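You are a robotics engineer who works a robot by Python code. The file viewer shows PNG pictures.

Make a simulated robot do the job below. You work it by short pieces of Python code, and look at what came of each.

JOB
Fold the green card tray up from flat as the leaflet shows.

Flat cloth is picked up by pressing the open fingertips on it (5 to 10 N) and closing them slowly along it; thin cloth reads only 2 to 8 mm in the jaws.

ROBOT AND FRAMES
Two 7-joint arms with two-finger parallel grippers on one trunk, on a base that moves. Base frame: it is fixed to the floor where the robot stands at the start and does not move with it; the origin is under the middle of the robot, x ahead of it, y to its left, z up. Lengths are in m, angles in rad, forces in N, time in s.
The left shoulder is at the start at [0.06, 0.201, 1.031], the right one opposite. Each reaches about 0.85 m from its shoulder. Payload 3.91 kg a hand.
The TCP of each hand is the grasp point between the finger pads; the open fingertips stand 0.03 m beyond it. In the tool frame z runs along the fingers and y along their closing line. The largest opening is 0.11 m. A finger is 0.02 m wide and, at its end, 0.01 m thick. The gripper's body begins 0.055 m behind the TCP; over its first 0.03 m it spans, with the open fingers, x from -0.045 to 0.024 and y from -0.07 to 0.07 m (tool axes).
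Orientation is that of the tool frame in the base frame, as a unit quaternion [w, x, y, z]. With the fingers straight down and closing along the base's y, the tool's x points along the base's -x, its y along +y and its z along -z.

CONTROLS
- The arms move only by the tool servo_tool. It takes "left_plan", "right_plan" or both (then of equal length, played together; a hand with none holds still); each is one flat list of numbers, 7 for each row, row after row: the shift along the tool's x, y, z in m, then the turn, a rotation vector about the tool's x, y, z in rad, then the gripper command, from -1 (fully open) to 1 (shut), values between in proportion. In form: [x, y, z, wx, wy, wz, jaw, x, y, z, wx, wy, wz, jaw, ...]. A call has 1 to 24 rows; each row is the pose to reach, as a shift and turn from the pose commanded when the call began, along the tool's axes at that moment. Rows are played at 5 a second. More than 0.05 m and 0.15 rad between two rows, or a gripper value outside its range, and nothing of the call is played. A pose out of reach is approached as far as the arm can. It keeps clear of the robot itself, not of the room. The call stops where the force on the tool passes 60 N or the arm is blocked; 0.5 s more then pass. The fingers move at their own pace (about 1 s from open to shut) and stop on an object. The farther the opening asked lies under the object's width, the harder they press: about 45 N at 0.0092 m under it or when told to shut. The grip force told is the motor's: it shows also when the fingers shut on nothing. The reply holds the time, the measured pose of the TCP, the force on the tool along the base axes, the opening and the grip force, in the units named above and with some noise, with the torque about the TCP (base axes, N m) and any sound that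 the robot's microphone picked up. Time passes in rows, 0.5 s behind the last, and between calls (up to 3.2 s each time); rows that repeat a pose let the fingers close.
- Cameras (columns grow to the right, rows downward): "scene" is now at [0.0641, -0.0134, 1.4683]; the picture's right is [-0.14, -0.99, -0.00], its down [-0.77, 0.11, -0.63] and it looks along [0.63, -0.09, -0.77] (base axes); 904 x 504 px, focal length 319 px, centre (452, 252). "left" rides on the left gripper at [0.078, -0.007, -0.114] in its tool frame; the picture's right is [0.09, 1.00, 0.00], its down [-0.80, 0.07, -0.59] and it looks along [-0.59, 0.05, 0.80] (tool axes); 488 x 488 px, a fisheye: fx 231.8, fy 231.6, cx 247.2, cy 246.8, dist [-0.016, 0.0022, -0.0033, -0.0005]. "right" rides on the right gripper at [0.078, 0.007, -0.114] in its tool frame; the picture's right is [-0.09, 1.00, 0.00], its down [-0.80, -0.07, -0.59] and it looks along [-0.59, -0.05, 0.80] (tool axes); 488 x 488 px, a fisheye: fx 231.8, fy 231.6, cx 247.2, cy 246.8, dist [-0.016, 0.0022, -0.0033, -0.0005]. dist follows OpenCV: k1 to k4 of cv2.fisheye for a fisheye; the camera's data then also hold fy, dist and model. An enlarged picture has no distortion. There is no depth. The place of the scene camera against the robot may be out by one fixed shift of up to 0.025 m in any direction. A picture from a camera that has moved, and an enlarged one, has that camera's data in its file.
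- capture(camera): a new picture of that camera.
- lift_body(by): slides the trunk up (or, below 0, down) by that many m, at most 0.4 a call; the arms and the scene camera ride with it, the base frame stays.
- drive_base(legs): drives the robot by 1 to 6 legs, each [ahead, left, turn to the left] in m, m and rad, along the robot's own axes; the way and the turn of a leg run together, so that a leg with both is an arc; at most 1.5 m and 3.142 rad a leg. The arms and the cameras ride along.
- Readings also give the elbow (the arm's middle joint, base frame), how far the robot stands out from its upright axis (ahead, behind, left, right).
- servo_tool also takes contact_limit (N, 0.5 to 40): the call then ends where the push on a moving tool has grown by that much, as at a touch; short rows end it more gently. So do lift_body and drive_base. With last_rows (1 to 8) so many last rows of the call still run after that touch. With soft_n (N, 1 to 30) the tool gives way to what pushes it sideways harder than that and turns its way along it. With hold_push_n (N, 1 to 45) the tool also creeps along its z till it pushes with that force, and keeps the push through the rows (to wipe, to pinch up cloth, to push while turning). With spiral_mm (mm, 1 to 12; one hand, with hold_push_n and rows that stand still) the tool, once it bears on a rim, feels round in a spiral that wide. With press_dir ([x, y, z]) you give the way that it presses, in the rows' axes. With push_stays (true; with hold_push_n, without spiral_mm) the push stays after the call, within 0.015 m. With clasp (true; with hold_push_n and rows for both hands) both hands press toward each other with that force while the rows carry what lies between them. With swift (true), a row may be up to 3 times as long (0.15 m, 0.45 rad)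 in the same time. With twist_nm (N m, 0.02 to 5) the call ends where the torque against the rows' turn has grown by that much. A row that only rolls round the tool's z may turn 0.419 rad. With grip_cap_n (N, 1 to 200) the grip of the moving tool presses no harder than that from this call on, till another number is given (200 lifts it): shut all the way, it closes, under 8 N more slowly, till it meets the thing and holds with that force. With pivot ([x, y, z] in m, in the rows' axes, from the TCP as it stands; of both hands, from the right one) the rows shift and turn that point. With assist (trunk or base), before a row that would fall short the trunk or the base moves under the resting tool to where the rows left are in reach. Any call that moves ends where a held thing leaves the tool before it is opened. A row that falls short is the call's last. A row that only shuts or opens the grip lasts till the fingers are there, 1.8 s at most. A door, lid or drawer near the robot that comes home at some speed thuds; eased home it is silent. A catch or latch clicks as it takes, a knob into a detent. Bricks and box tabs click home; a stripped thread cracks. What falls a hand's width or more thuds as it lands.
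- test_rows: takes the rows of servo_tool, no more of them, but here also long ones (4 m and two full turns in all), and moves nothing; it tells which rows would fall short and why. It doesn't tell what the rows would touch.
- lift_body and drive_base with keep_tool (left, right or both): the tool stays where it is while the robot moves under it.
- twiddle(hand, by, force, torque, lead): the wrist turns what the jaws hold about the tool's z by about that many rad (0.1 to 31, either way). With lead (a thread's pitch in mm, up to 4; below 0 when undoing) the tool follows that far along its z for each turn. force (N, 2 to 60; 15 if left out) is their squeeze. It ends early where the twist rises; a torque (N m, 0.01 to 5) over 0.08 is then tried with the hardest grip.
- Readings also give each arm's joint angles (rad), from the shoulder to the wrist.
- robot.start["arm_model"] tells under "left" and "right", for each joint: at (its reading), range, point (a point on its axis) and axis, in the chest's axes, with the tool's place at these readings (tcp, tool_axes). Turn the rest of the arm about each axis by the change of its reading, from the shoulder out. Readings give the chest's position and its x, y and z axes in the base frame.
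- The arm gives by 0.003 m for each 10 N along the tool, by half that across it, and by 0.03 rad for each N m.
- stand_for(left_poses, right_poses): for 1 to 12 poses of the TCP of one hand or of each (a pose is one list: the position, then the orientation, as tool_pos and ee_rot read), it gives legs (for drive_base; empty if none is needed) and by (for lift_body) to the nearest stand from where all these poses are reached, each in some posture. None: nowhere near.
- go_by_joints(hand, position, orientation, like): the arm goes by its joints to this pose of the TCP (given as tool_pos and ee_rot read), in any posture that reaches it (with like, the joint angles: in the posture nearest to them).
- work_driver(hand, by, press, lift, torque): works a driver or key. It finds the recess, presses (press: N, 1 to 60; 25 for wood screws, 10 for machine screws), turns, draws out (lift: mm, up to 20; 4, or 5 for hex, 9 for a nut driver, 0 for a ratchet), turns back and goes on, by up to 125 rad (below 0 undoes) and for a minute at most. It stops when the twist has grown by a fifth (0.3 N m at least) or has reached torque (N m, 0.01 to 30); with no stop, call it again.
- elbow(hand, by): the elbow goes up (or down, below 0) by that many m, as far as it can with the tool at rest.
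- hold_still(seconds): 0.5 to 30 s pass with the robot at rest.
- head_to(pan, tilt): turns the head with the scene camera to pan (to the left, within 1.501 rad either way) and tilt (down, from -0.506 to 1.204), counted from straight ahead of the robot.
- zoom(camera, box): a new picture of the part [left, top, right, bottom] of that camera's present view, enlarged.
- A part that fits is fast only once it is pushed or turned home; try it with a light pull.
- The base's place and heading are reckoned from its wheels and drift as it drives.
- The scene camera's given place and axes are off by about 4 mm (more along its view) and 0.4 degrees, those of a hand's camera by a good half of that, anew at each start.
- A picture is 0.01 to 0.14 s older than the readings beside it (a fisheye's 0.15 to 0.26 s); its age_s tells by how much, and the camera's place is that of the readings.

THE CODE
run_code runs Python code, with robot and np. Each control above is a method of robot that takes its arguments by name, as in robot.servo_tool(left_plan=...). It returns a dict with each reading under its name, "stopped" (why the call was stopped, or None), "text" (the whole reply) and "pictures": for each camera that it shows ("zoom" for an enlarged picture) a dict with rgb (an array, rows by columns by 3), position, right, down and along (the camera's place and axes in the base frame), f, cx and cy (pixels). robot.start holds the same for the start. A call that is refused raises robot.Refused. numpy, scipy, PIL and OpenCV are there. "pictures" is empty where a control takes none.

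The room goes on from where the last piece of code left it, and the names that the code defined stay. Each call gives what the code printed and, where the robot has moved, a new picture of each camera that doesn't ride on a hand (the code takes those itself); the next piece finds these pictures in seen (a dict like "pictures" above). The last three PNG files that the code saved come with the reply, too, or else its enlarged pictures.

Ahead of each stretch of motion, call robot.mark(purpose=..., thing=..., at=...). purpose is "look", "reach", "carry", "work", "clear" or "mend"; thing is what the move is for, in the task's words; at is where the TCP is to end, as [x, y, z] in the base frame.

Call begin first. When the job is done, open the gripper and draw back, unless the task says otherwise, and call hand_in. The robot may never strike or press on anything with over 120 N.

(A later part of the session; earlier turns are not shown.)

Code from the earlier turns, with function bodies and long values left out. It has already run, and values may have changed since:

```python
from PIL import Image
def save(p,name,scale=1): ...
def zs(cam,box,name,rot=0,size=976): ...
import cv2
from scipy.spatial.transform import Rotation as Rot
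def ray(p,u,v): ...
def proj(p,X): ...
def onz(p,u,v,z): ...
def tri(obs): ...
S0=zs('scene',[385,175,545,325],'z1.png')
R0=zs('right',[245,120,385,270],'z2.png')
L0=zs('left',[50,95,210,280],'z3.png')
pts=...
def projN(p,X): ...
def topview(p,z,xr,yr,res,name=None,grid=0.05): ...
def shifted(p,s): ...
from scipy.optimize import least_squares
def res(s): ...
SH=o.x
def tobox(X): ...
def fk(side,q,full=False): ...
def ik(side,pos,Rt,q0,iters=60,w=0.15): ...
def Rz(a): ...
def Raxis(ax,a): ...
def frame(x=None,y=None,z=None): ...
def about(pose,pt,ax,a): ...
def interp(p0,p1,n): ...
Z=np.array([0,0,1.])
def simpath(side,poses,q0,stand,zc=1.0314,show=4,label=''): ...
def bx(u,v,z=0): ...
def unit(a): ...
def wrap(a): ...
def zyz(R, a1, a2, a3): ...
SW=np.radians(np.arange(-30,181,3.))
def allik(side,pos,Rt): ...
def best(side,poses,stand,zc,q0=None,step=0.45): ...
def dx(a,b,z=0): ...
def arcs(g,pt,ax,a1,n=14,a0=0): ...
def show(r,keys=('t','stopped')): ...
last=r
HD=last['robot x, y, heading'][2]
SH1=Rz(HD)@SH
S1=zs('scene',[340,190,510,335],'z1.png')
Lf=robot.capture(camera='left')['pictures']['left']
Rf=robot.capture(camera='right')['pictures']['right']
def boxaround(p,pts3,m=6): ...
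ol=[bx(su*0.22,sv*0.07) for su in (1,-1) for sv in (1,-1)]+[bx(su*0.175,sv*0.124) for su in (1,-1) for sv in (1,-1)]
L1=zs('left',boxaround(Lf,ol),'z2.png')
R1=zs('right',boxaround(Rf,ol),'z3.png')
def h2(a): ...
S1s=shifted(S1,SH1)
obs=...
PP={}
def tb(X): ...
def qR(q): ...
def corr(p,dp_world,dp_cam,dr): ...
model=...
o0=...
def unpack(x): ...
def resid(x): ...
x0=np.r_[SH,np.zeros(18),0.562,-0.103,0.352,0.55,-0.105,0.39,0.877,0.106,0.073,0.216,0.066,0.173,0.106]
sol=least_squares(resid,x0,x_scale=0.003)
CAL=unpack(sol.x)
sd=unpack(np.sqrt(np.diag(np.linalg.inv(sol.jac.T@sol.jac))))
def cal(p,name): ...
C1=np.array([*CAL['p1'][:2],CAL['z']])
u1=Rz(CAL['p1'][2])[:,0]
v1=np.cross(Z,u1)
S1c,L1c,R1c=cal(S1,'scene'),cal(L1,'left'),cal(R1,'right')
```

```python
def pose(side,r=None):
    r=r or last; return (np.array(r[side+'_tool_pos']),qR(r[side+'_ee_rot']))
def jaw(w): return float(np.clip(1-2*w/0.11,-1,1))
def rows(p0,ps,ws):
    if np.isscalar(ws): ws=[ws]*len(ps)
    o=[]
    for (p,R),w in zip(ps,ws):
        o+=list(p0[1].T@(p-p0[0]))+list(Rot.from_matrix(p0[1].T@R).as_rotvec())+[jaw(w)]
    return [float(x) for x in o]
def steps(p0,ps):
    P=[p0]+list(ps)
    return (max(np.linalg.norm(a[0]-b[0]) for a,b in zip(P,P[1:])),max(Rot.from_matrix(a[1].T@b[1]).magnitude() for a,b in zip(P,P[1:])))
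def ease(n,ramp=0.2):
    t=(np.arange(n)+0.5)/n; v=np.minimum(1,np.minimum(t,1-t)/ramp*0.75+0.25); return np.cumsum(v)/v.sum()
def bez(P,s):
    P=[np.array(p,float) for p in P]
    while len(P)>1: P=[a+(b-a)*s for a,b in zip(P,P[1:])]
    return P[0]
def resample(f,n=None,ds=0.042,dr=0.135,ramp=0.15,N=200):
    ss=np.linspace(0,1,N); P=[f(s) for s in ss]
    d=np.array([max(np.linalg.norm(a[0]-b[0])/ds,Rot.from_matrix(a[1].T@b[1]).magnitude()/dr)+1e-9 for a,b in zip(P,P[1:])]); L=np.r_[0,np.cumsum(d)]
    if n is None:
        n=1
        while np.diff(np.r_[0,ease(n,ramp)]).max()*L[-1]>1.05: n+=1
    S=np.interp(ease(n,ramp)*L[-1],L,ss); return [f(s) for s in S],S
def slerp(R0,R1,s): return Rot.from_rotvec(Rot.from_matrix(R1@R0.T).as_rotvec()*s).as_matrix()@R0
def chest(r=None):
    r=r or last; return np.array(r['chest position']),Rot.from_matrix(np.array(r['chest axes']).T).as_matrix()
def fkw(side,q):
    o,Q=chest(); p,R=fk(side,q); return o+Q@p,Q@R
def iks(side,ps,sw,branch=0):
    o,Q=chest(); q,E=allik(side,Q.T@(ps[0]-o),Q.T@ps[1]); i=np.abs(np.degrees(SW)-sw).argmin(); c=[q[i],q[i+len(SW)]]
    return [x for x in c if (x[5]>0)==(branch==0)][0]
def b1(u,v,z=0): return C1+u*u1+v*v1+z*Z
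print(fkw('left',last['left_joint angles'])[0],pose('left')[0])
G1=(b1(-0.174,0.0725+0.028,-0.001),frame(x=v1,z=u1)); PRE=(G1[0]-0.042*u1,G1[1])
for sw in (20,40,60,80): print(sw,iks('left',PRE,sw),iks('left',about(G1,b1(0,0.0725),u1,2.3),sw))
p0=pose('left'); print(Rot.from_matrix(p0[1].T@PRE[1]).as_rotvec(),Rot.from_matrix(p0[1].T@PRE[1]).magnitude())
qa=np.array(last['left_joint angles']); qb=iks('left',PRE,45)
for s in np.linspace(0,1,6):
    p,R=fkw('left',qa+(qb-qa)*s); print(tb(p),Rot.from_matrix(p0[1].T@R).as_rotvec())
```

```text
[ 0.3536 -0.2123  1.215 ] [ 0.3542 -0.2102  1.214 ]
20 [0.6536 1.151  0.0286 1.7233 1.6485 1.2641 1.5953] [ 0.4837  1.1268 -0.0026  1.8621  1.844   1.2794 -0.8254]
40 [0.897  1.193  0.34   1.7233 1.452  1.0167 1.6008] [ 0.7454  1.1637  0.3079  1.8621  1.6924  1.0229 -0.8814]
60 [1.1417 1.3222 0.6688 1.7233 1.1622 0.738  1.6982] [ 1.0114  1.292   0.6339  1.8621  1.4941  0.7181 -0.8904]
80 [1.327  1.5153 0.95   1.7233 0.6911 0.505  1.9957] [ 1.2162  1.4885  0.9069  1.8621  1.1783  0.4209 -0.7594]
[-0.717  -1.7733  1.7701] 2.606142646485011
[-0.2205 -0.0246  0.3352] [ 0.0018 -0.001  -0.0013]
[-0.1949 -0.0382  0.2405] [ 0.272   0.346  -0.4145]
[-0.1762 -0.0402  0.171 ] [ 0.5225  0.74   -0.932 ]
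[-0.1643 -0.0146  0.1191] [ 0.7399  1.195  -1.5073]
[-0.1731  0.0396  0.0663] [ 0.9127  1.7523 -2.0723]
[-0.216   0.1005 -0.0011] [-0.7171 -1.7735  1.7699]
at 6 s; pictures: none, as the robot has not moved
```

```python
def boxpts(x,y,z,st=0.008):
    g=[np.linspace(a,b,max(2,int(np.ceil((b-a)/st))+1)) for a,b in (x,y,z)]
    P=np.stack(np.meshgrid(*g,indexing='ij'),-1).reshape(-1,3)
    m=np.zeros(len(P),bool)
    for i,(a,b) in enumerate((x,y,z)): m|=np.isclose(P[:,i],a)|np.isclose(P[:,i],b)
    return P[m]
def handpts(w,fingers=True):
    P=[boxpts((-0.045,0.024),(-0.07,0.07),(-0.085,-0.055)),boxpts((-0.045,0.035),(-0.065,0.065),(-0.115,-0.085),0.012),boxpts((-0.048,0.048),(-0.048,0.048),(-0.25,-0.115),0.016),boxpts((0.05,0.108),(-0.03,0.03),(-0.155,-0.1),0.012)]
    if fingers:
        for s in (1,-1):
            P.append(boxpts((-0.01,0.01),sorted((s*w/2,s*(w/2+0.01))),(0,0.03),0.005)); P.append(boxpts((-0.011,0.011),sorted((s*w/2,s*(w/2+0.017))),(-0.055,0),0.006))
    return np.concatenate(P)
def dbox(P,o,R,lo,hi):
    q=(P-o)@R; return np.linalg.norm(np.maximum(0,np.maximum(np.array(lo)-q,q-np.array(hi))),axis=1).min()
RB1=np.stack([u1,v1,Z],1)
lf=np.arctan2(0.2655,0.15); RL=RB1@Raxis([1,0,0],lf)
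def room(P):
    return dict(table=dbox(P,C1,RB1,(-0.1385,-0.118,-0.9),(1.5,0.385,-0.002)),leaf=dbox(P,b1(-0.09,0.152,0),RL,(0,0,-0.008),(0.46,0.31,0.0)))
def clear(ps,ws,extra=None,fingers=True):
    if np.isscalar(ws): ws=[ws]*len(ps)
    o={}
    for i,((p,R),w) in enumerate(zip(ps,ws)):
        P=handpts(w,fingers)@R.T+p; d=room(P)
        if extra: d.update(extra(P))
        for k,v in d.items():
            if k not in o or v<o[k][0]: o[k]=(round(float(v),4),i)
    return o
def blank0(P): return dict(flap=dbox(P,C1,RB1,(-0.218,-0.072,-0.002),(0.218,0.072,0)),wings=dbox(P,C1,RB1,(-0.172,-0.123,-0.002),(0.172,0.123,0)))
def jpath(side,qa,qb,pa,pb,ctrl):
    Ra=fkw(side,qa)[1]; Rb=fkw(side,qb)[1]; Ea=Ra.T@pa[1]; Eb=Rb.T@pb[1]
    def f(s): return (bez([pa[0],*ctrl,pb[0]],s),fkw(side,qa+(qb-qa)*s)[1]@slerp(Ea,Eb,s))
    return f
f=jpath('left',qa,qb,p0,PRE,[b1(-0.24,0.02,0.22),b1(-0.27,0.1,0.08),b1(-0.25,0.1,0.0)])
ps,S=resample(f); print(len(ps),steps(p0,ps))
ws=list(np.interp(S,[0,0.3,0.8,1],[0.11,0.11,0.04,0.04]))
print(clear(ps,ws,blank0))
fold=arcs(G1,b1(0,0.0725,-0.001),u1,2.3,6)
tp=ps[2::3]+[ps[-1]]+fold
t=robot.test_rows(left_plan=rows(p0,tp,0.04)); print(t['text'])
```

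```text
30 (np.float64(0.023693043217538106), 0.1391261608088894)
{'table': (0.0475, 29), 'leaf': (0.1063, 29), 'flap': (0.0172, 21), 'wings': (0.0236, 29)}
every row is in reach
at 6 s; pictures: scene
```

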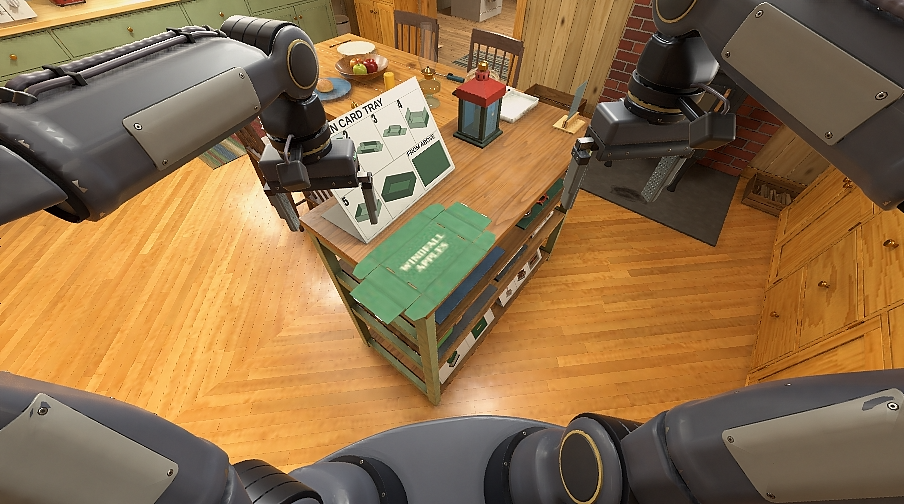

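```python
CMD={'left':pose('left'),'right':pose('right')}; WD={'left':0.11,'right':0.11}
def brief(r,sides):
    s='t %.1f stopped: %s'%(r['t'],r['stopped'])
    for h in sides:
        p=pose(h,r); e=p[0]-CMD[h][0]
        s+='\n  %s pos %s err(mm) %s rot err %.3f F %s T %s w %.4f grip %.1f q %s'%(h,p[0],np.round(e*1000,1),Rot.from_matrix(p[1].T@CMD[h][1]).magnitude(),r[h+'_contact_force'],r[h+'_wrist_torque'],r[h+'_width'],r[h+'_finger_force'],r[h+'_joint angles'])
    known=('t:','left_','right_','trunk','robot x','stands','chest','head')
    ex=[l for l in r['text'].split('\n') if not l.startswith(known)]
    print(s,('\n  >> '+' | '.join(ex)) if ex else '')
def go(L=None,R=None,wl=None,wr=None,**kw):
    global last
    n=len(L or R); a={}; sides=[]
    for h,ps,w in (('left',L,wl),('right',R,wr)):
        if ps is None: continue
        w=WD[h] if w is None else w; w=[w]*n if np.isscalar(w) else list(w)
        assert len(ps)==n and len(w)==n
        a[h+'_plan']=rows(CMD[h],ps,w); sides.append((h,ps,w))
    r=robot.servo_tool(**a,**kw); last=r
    for h,ps,w in sides:
        WD[h]=w[-1]
        CMD[h]=ps[-1] if r['stopped'] is None and np.linalg.norm(pose(h,r)[0]-ps[-1][0])<0.012 else pose(h,r)
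    brief(r,[s[0] for s in sides]); return r
f=jpath('left',qa,qb,p0,PRE,[b1(-0.25,0.04,0.25),b1(-0.275,0.125,0.11),b1(-0.26,0.1,0.0)])
ps,S=resample(f,dr=0.14); ws=[0.11]*6+[0.04]*(len(ps)-6)
print(len(ps),steps(p0,ps),clear(ps,ws,blank0))
robot.mark(purpose='reach',thing='ear of the far long wall of the tray',at=[float(x) for x in PRE[0]])
k=len(ps)//2
r=go(L=ps[:k],wl=ws[:k])
if r['stopped'] is None: r=go(L=ps[k:],wl=ws[k:])
S2=zs('scene',[300,220,440,345],'z1.png')
Lf=robot.capture(camera='left')['pictures']['left']; save(Lf,'l.png',2)
```

```text
29 (np.float64(0.0228858538271265), 0.14403196611274044) {'table': (0.0475, 28), 'leaf': (0.1063, 28), 'flap': (0.0212, 21), 'wings': (0.0236, 28)}
t 9.5 stopped: None
  left pos [ 0.2749 -0.1227  0.993 ] err(mm) [-1.  -2.5  0. ] rot err 0.003 F [-0.6, 0.0, 0.0] T [0.0, -0.02, -0.02] w 0.0398 grip 0.0 q [0.286, 0.86, -0.234, 1.323, 0.675, 1.641, 0.829] 
  >> left joints allow a turn about the tool's z of: [5.061, -2.443]
t 13.0 stopped: None
  left pos [ 0.3104 -0.0979  0.8786] err(mm) [-0.4 -3.3 -0.2] rot err 0.007 F [-0.1, 0.0, -0.1] T [0.01, 0.01, 0.01] w 0.0398 grip 0.0 q [0.574, 1.147, -0.075, 1.74, 1.71, 1.351, 1.59] 
  >> left joints allow a turn about the tool's z of: [4.887, -1.396]
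at 13 s; pictures: scene, z1.png, l.png
```

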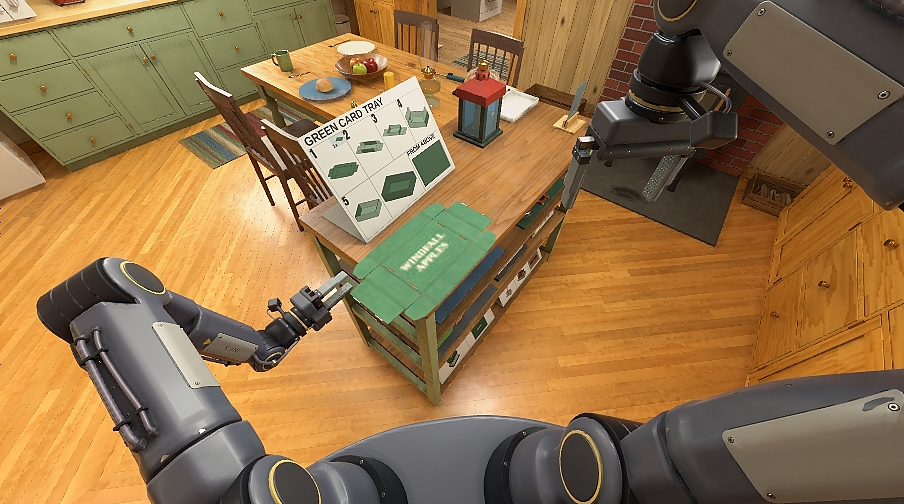

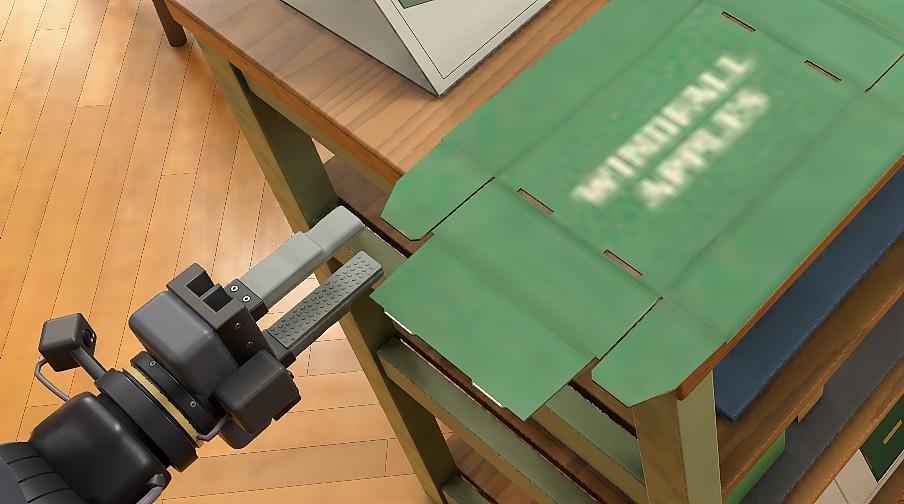

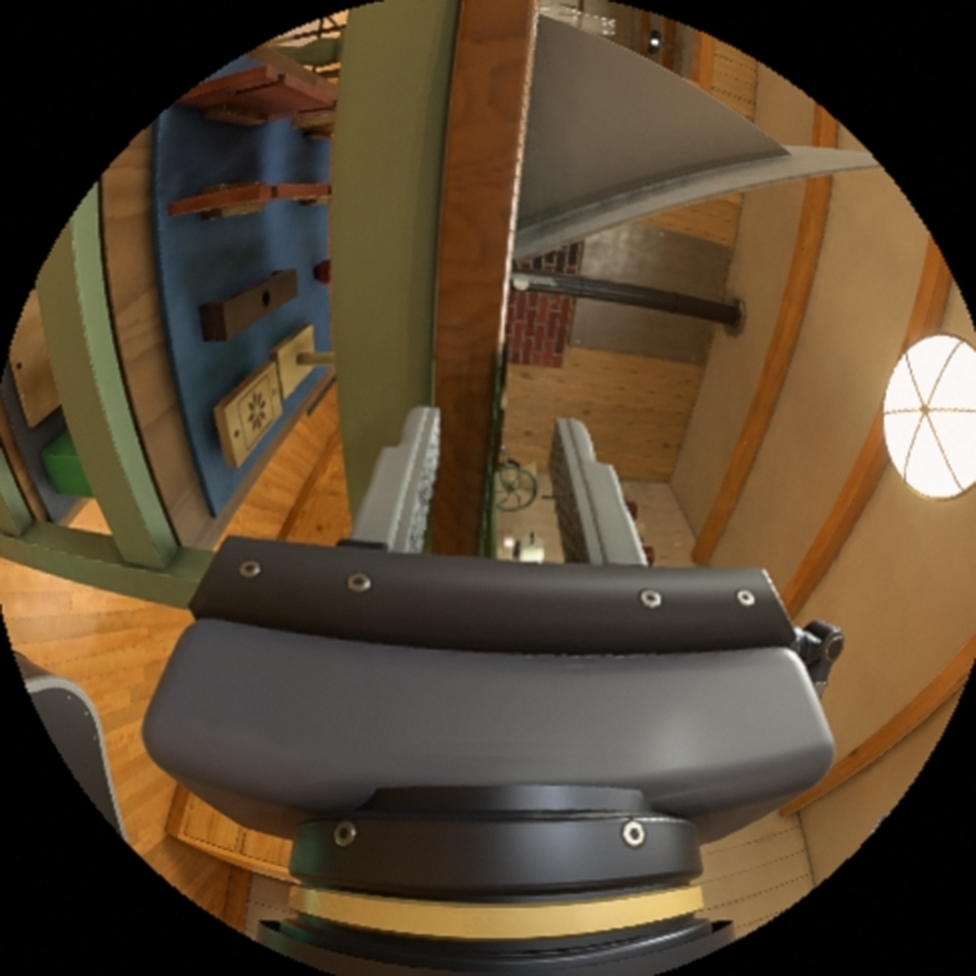

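```python
def draw(p,name,lines=(),points=(),size=None):
    im=p['rgb'].copy(); k=2 if im.shape[1]==488 else 1
    im=cv2.resize(im,None,fx=k,fy=k,interpolation=cv2.INTER_CUBIC) if k>1 else im
    f=lambda X:tuple(int(round((c+0.5)*k*16-8)) for c in proj(p,X))
    for pl,col in lines:
        for a,b in zip(pl,pl[1:]): cv2.line(im,f(a),f(b),col,1,cv2.LINE_AA,4)
    for X,col in points: cv2.circle(im,f(X),40,col,1,cv2.LINE_AA,4)
    Image.fromarray(im).save(name)
def fingerlines(side,r=None):
    r=r or last; p,R=pose(side,r); w=r[side+'_width']; o=[]
    for s in (1,-1): o.append(([p+R@np.array(q) for q in ((0.01,s*w/2,-0.05),(0.01,s*w/2,0.03),(-0.01,s*w/2,0.03),(-0.01,s*w/2,-0.05))],(255,0,0)))
    return o
def zoomat(cam,X,half):
    p=robot.capture(camera=cam)['pictures'][cam]; u,v=proj(cal(p,cam),X); W,H=(904,504) if cam=='scene' else (488,488)
    hx=half*W/H; u=np.clip(u,hx,W-hx); v=np.clip(v,half,H-half)
    return cal(robot.zoom(camera=cam,box=[int(u-hx),int(v-half),int(u+hx),int(v+half)])['pictures']['zoom'],cam)
pl=pose('left')
Lz=zoomat('left',pl[0]+0.04*pl[1][:,2],45)
out=[([b1(-0.105,0.123),b1(-0.145,0.12),b1(-0.171,0.1055),b1(-0.171,0.078)],(0,0,255))]
draw(Lz,'z1.png',fingerlines('left')+out)
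Sz=zoomat('scene',b1(-0.18,0.09),28)
draw(Sz,'z2.png',fingerlines('left')+out+[([b1(-0.105,0.0725),b1(-0.2,0.0725)],(255,255,0)),([b1(-0.1385,0.2,-0.002),b1(-0.1385,0.1,-0.002)],(255,255,0))])
print(tb(pl[0]))
```

```text
[-0.2176  0.0976 -0.0012]
at 13 s; pictures: z1.png, z2.png
```

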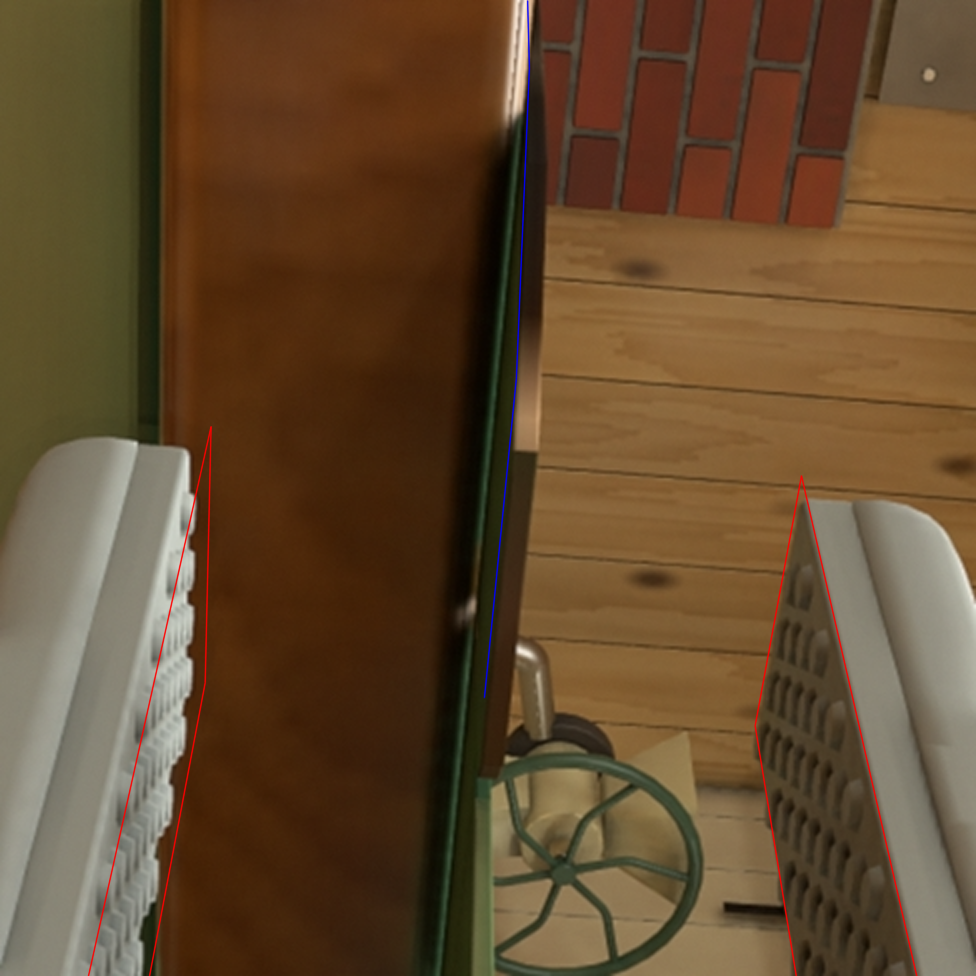

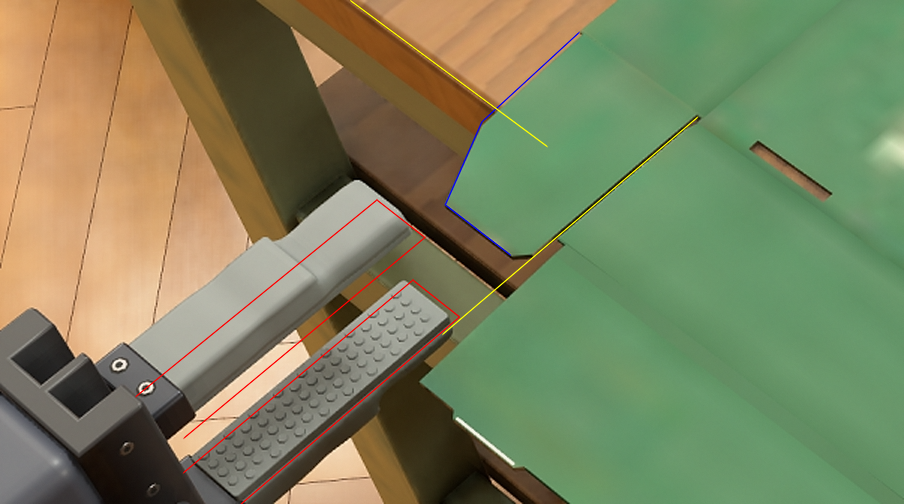

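```python
ZM=0.8817; C1[2]=ZM; TH=0.0018
CMD['left']=pose('left')
G1=(b1(-0.176,0.0995,0.0003),frame(x=v1,z=u1))
robot.mark(purpose='reach',thing='ear of the far long wall of the tray',at=[float(x) for x in G1[0]])
p0=CMD['left']; ps=[(p0[0]+(G1[0]-p0[0])*s,slerp(p0[1],G1[1],min(1,2*s))) for s in (0.3,0.7,1,1,1)]
r=go(L=ps,wl=[0.02,0.02,0.02,0,0],grip_cap_n=35)
Sz=zoomat('scene',b1(-0.16,0.09),28)
draw(Sz,'z2.png',fingerlines('left')+[([b1(-0.105,0.123,.0009),b1(-0.145,0.12,.0009),b1(-0.171,0.1055,.0009),b1(-0.171,0.078,.0009)],(0,0,255)),([b1(-0.105,0.0725,.0009),b1(-0.2,0.0725,.0009)],(255,255,0))])
pl=pose('left'); Lz=zoomat('left',pl[0]+0.04*pl[1][:,2],45); draw(Lz,'z1.png',fingerlines('left'))
```

```text
t 15.1 stopped: None
  left pos [ 0.3468 -0.0797  0.8817] err(mm) [-1.4  0.8 -0.3] rot err 0.008 F [-0.4, -0.1, 0.3] T [-0.01, 0.04, 0.0] w 0.0009 grip 25.6 q [0.508, 1.164, -0.03, 1.693, 1.773, 1.272, 1.618] 
  >> left joints allow a turn about the tool's z of: [5.061, -1.396]
at 15 s; pictures: scene, z2.png, z1.png
```

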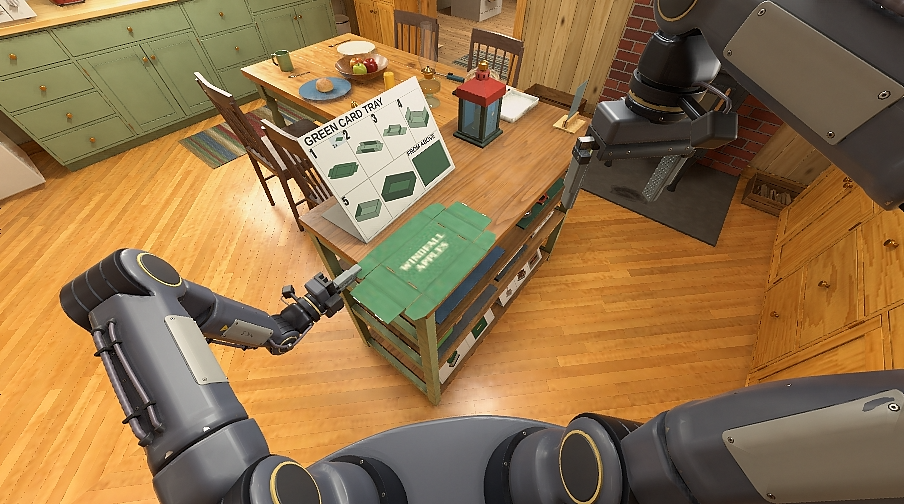

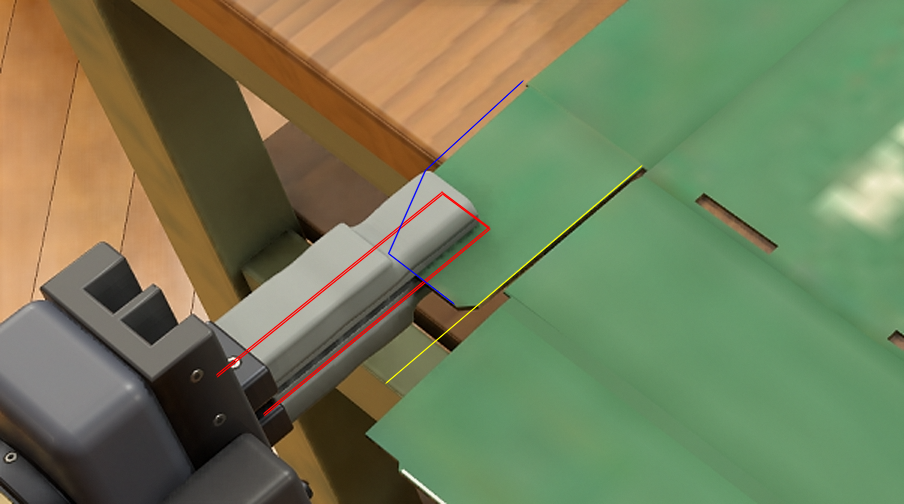

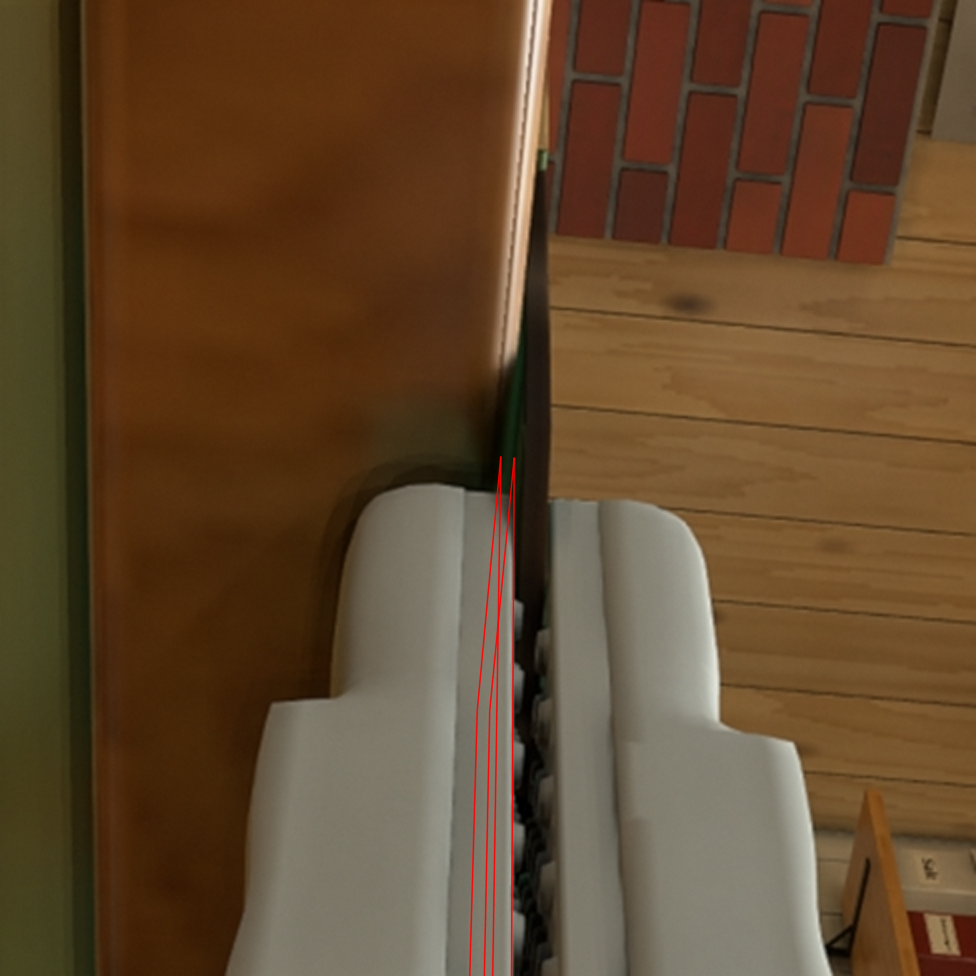

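```python
G1=CMD['left']; PIV1=G1[0]-0.0295*v1
def foldpose(G,piv,ax,a,lift=0.0015):
    p,R=about(G,piv,ax,a); return (p+Z*lift*min(1,abs(a)/1.0),R)
ang=np.radians(90)*ease(13)
ps=[foldpose(G1,PIV1,u1,a) for a in ang]; ps+= [ps[-1]]*2
robot.mark(purpose='work',thing='fold the far long wall up',at=[float(x) for x in ps[-1][0]])
r=go(L=ps,wl=0,contact_limit=15)
Sz=zoomat('scene',b1(-0.03,0.02),75); draw(Sz,'z2.png')
Lf=robot.capture(camera='left')['pictures']['left']; save(Lf,'l.png',2)
```

```text
t 18.3 stopped: None
  left pos [ 0.3591 -0.1072  0.9144] err(mm) [-0.2  0.7  1.4] rot err 0.006 F [0.6, 0.4, 2.6] T [-0.05, -0.24, -0.01] w 0.0010 grip 25.4 q [0.377, 1.094, -0.138, 1.843, 1.887, 1.368, -0.002] 
  >> left joints allow a turn about the tool's z of: [3.491, -2.967]
at 18 s; pictures: scene, z2.png, l.png
```

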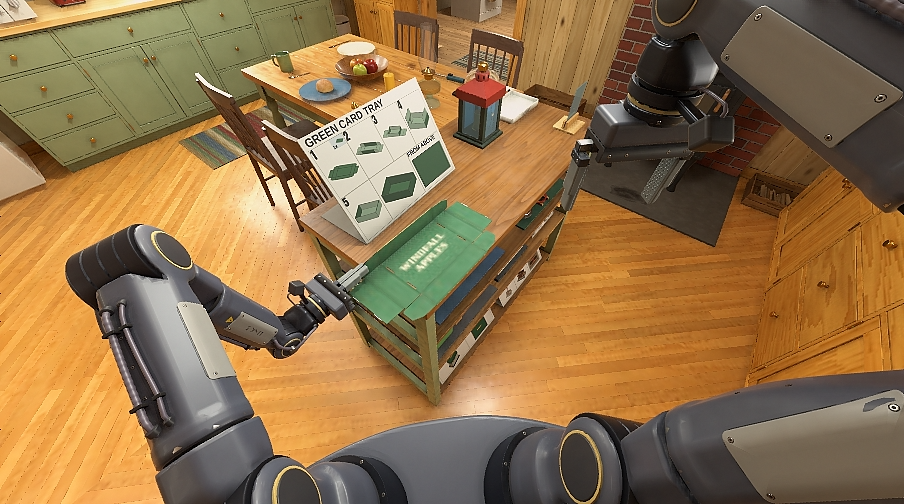

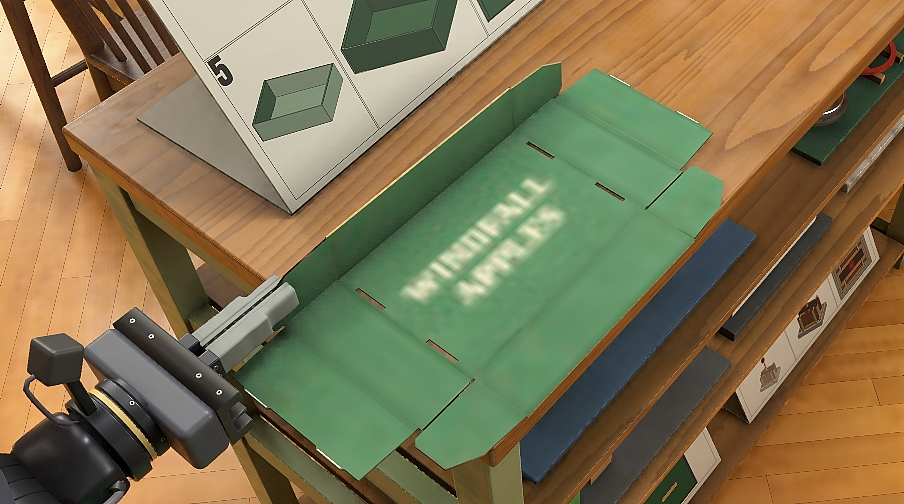

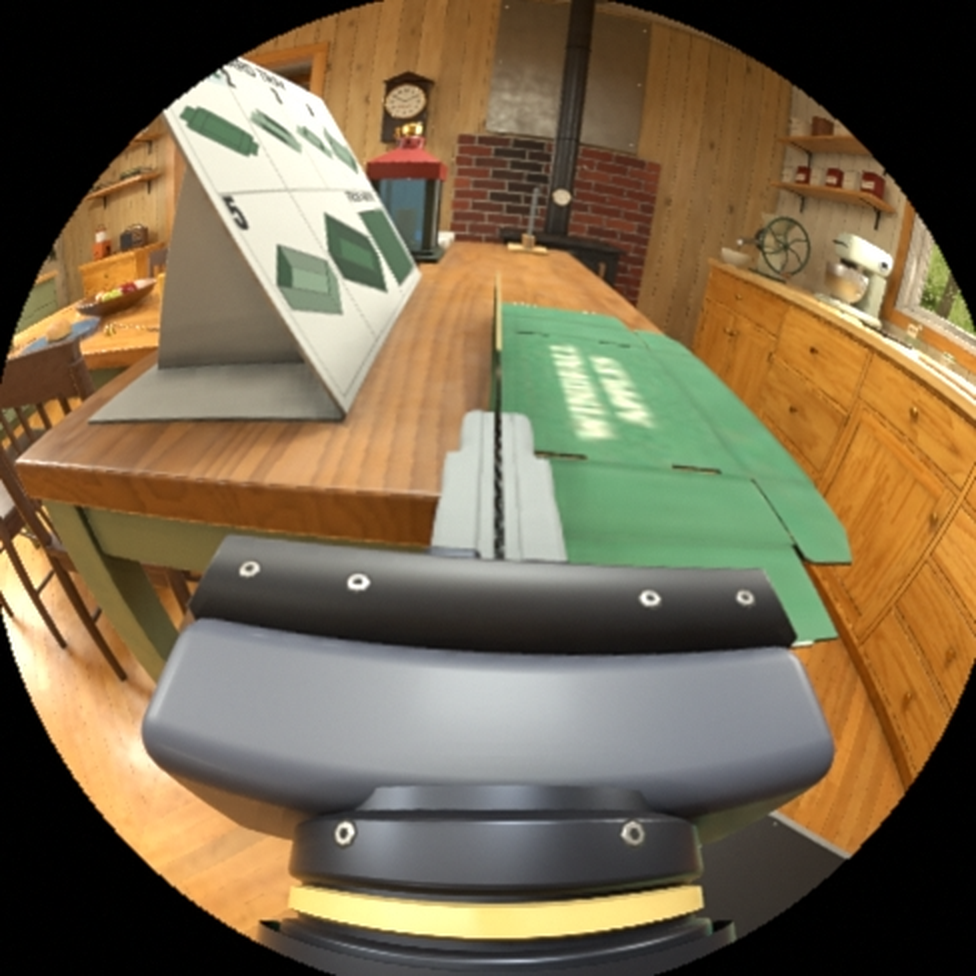

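```python
def Tu(r,ax,side='left'): return float(np.array(r[side+'_wrist_torque'])@ax)
ps=[foldpose(G1,PIV1,u1,np.radians(a),0.0025) for a in (95,102,108,112,112,112,112)]
robot.mark(purpose='work',thing='bend the far long wall past upright against spring-back',at=[float(x) for x in ps[-1][0]])
r=go(L=ps,wl=0); print(Tu(r,u1))
Sz=zoomat('scene',b1(-0.03,0.02),75); draw(Sz,'z2.png')
ps=[foldpose(G1,PIV1,u1,np.radians(a),0.002) for a in (107,100,94,90,90,90,90)]
robot.mark(purpose='work',thing='ease the far long wall back to upright',at=[float(x) for x in ps[-1][0]])
r=go(L=ps,wl=0); print(Tu(r,u1))
```

```text
t 19.8 stopped: None
  left pos [ 0.3635 -0.1177  0.9128] err(mm) [0.1 0.4 0.9] rot err 0.007 F [-0.2, 0.0, 1.1] T [-0.07, -0.03, -0.01] w 0.0010 grip 25.3 q [0.33, 1.1, -0.183, 1.88, 1.927, 1.412, -0.405] 
  >> left joints allow a turn about the tool's z of: [2.967, -3.491]
-0.07614340217909324
t 21.3 stopped: None
  left pos [ 0.3594 -0.107   0.9129] err(mm) [ 0.1  0.9 -0.6] rot err 0.003 F [0.0, -0.3, 3.0] T [-0.01, -0.15, 0.01] w 0.0009 grip 24.9 q [0.372, 1.089, -0.14, 1.847, 1.888, 1.368, 0.0] 
  >> left joints allow a turn about the tool's z of: [3.491, -2.967]
-0.06566855404994167
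at 21 s; pictures: scene, z2.png
```

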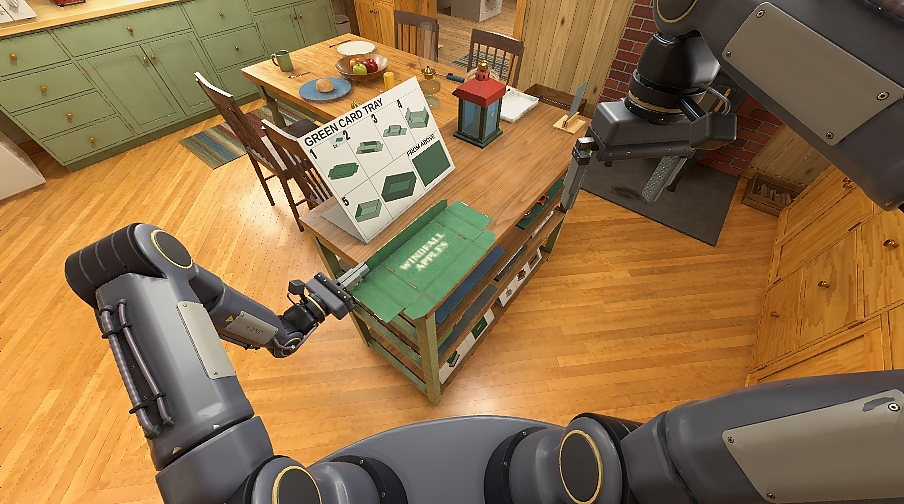

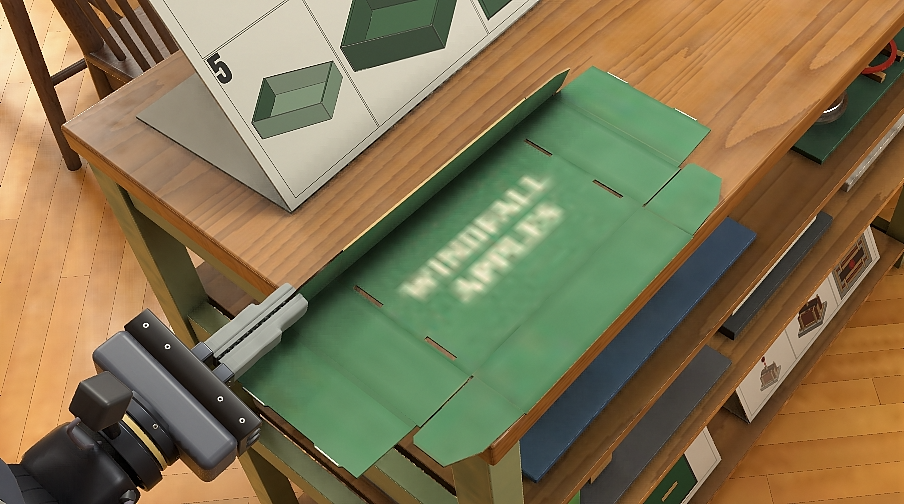

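```python
robot.mark(purpose='clear',thing='far long wall',at=[float(x) for x in CMD['left'][0]])
r=go(L=[CMD['left']]*2,wl=0.04)
pl=pose('left'); Lz=zoomat('left',b1(-0.05,0.0712,0.02),90)
def wallline(ang,piv=None,u=-0.105): 
    a=np.radians(ang); return [b1(u,0.0712,0),b1(u,0.0712+0.051*np.cos(a),0.051*np.sin(a))]
draw(Lz,'z1.png',[(wallline(a),(255,0,0)) for a in (70,80,90,100)]+[(wallline(a,u=0.105),(0,0,255)) for a in (70,80,90,100)])
Sz=zoomat('scene',b1(-0.03,0.02),75); draw(Sz,'z2.png',[(wallline(a),(255,0,0)) for a in (70,90,110)]+[(wallline(a,u=0.105),(0,0,255)) for a in (70,90,110)])
```

```text
t 22.5 stopped: None
  left pos [ 0.36   -0.1078  0.9124] err(mm) [ 0.7  0.1 -1.1] rot err 0.010 F [-0.1, 0.4, -0.4] T [0.01, 0.01, -0.01] w 0.0400 grip 0.2 q [0.37, 1.086, -0.141, 1.848, 1.888, 1.363, 0.007] 
  >> left joints allow a turn about the tool's z of: [3.491, -2.967]
at 23 s; pictures: scene, z1.png, z2.png
```

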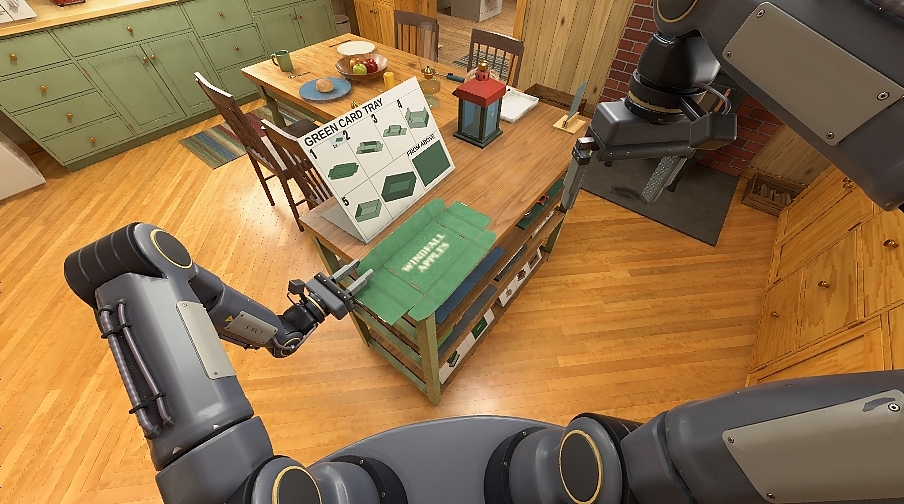

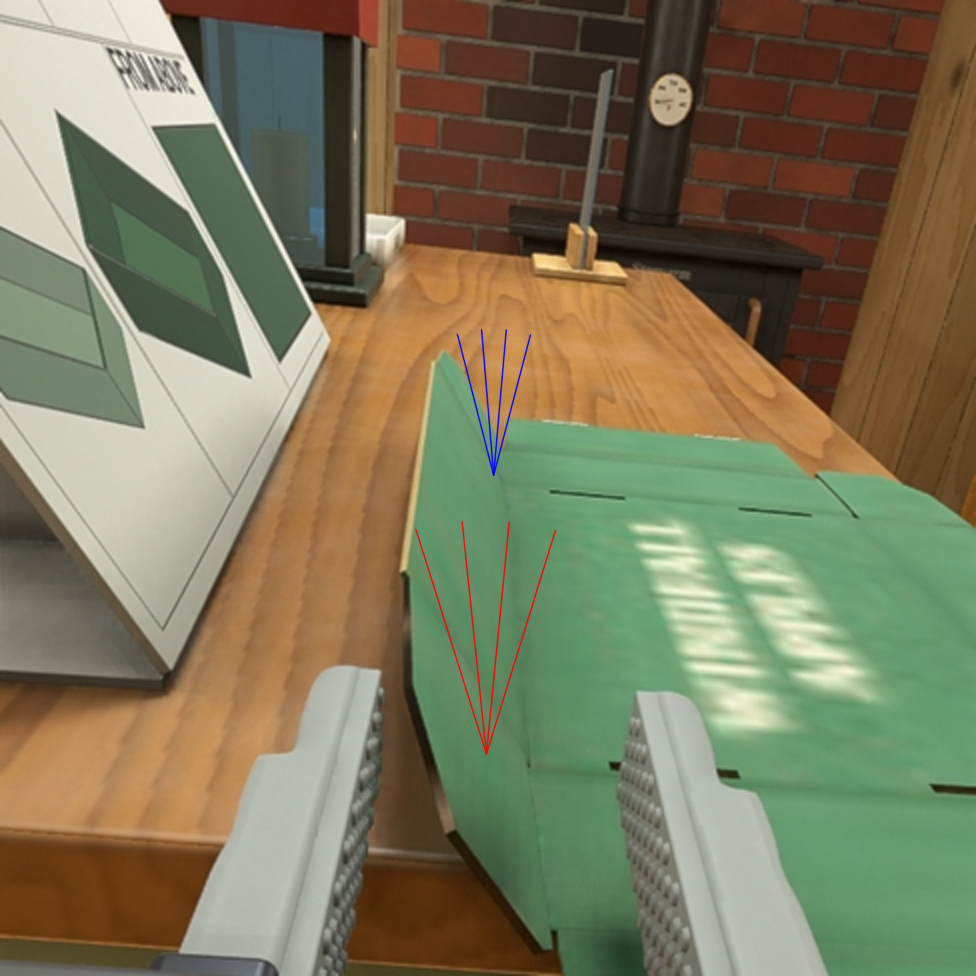

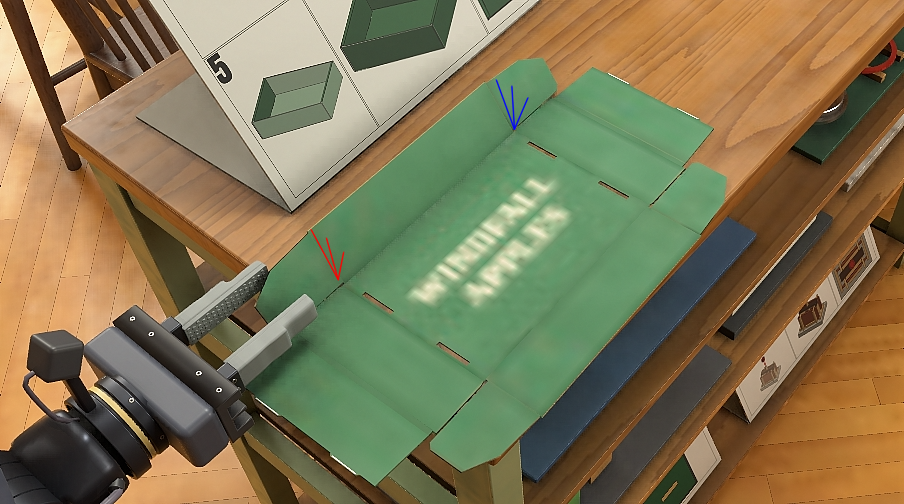

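```python
for k,px in dict(s1=(317,267),s2=(348,287),s3=(391,321),s4=(425,342),e1=(199,290),e2=(214,261),e3=(226,311),e4=(240,309),n1=(245,307),n2=(385,414),w=(251,227),t1=(204,375),t2=(225,392),eb=(381,431),ec=(453,441),ed=(409,456)).items(): print(k,tb(onz(S1c,*px,0.8798))[:2],end='; ')
HL,HW,HH=0.105,0.0725,0.0505
EAR=np.array([(0,0.001),(0,0.048),(0.041,0.047),(0.066,0.033),(0.066,0.005),(0.060,0.001)])
def verts(st):
    V={}
    for sv,sn in ((1,'L'),(-1,'R')):
        a=np.radians(st['w'+sn]); er=np.array([0,sv*np.cos(a),np.sin(a)]); nr=np.array([0,-sv*np.sin(a),np.cos(a)])
        for su,en in ((-1,'N'),(1,'F')):
            c=np.array([su*HL,sv*HW,0]); V['b'+en+sn]=c; V['w'+en+sn]=c+er*HH
            e=np.radians(st['e'+en+sn]); ed=np.array([su,0,0])*np.cos(e)+nr*np.sin(e)
            for i,(x,y) in enumerate(EAR): V['e%s%s%d'%(en,sn,i)]=c+ed*x+er*y
            n=np.radians(st['n'+en]); s=n+np.radians(st['s'+en]); f=s+np.radians(st['f'+en]); D=lambda t:np.array([su*np.cos(t),0,np.sin(t)])
            b=np.array([0,sv,0.]); p=np.array([su*HL,0,0])+D(n)*0.052; V['n'+en+sn]=p+b*0.0715
            p=p+D(s)*0.006; V['h'+en+sn]=p+b*0.069; p=p+D(f)*0.0505; V['f'+en+sn]=p+b*0.0657
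            V['s%s%s0'%(en,sn)]=np.array([su*0.1,sv*0.0525,0]); V['s%s%s1'%(en,sn)]=np.array([su*0.1,sv*0.0225,0])
    Q=Rz(np.radians(st['yaw']))@Raxis([1,0,0],np.radians(st.get('roll',0)))@Raxis([0,1,0],np.radians(st.get('pitch',0))); o=np.array([st['x'],st['y'],st['z']])
    return {k:o+Q@v for k,v in V.items()}
def outline(st,col=(255,0,0)):
    V=verts(st); L=[['bNL','bFL','bFR','bNR','bNL']]
    for s in 'LR':
        L.append(['bN'+s,'wN'+s,'wF'+s,'bF'+s])
        for e in 'NF': L.append(['e%s%s%d'%(e,s,i) for i in (1,2,3,4,5,0)]); L.append(['s%s%s0'%(e,s),'s%s%s1'%(e,s)])
    for e in 'NF': L.append(['b'+e+'L','n'+e+'L','n'+e+'R','b'+e+'R']); L.append(['h'+e+'L','f'+e+'L','f'+e+'R','h'+e+'R','h'+e+'L'])
    return [([V[k] for k in l],col) for l in L]
def fit(st,free,ob):
    def mk(x): s=dict(st); s.update(zip(free,x)); return s
    def rs(x):
        V=verts(mk(x)); o=[]
        for p,d in ob:
            for k,px in d.items():
                px=np.array(px if p['rgb'].shape[1]==904 else h2(px)); dist=np.dot(V[k]-p['position'],p['along'])
                o+=list((proj(p,V[k])-px)*dist/p['f']*1000)
        return np.array(o)
    s=least_squares(rs,[st[k] for k in free],x_scale=[0.001 if k in 'xyz' else 1 for k in free])
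    print({k:round(float(v),4) for k,v in zip(free,s.x)},'rms mm %.2f'%np.sqrt(np.mean(s.fun**2)),np.round(s.fun,1)); return mk(s.x)
ST=dict(x=C1[0],y=C1[1],z=ZM,yaw=np.degrees(CAL['p1'][2]),wL=58,wR=0,eNL=0,eNR=0,eFL=0,eFR=0,nN=0,nF=0,sN=0,sF=0,fN=0,fF=0)
oS=(Sz,dict(bNL=(344,283),bNR=(487,380),bFR=(651,205),fNR=(374,485),fFR=(713,127),fFL=(593,68),eNR3=(462,471),wNL=(308,230)))
oL=(Lz,dict(bNL=(529,766),wNL=(403,572),bFR=(858,517),wFL=(434,362)))
print()
STs=fit(ST,['x','y','yaw','wL'],[oS]); STl=fit(ST,['x','y','yaw','wL'],[oL]); ST=fit(ST,['x','y','yaw','wL'],[oS,oL])
draw(Sz,'z2.png',outline(STs)); draw(Lz,'z1.png',outline(STl)+fingerlines('left'))
```

```text
s1 [-0.1012  0.0545]; s2 [-0.0998  0.0234]; s3 [-0.102  -0.0221]; s4 [-0.1    -0.0532]; e1 [-0.1699  0.1069]; e2 [-0.1453  0.1188]; e3 [-0.17    0.0773]; e4 [-0.1625  0.0707]; n1 [-0.1591  0.0692]; n2 [-0.1594 -0.0709]; w [-0.1059  0.1217]; t1 [-0.2154  0.0483]; t2 [-0.2153  0.0266]; eb [-0.1704 -0.0777]; ec [-0.146  -0.1203]; ed [-0.1722 -0.1048]; 
{'x': 0.5516, 'y': -0.1097, 'yaw': 23.6084, 'wL': 58.8094} rms mm 0.83 [-1.3  0.1 -0.4 -0.  -0.1 -0.2  0.6  0.2  1.3 -0.4  0.5 -2.1 -0.5  0.5
 -0.2  1.3]
{'x': 0.5485, 'y': -0.1146, 'yaw': 23.9516, 'wL': 55.0607} rms mm 1.52 [ 0.2  1.  -0.3  0.4  1.8 -2.2 -1.2 -2.7]
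{'x': 0.5515, 'y': -0.1113, 'yaw': 23.6592, 'wL': 56.0966} rms mm 1.75 [-0.8  1.3  0.3  1.2  0.6  0.8  1.3  1.6  1.9  0.5  1.  -1.2  0.2  1.8
 -0.9  2.4 -2.4 -1.5 -1.7 -2.  -0.6 -3.5 -1.6 -4.3]
at 23 s; pictures: z2.png, z1.png
```

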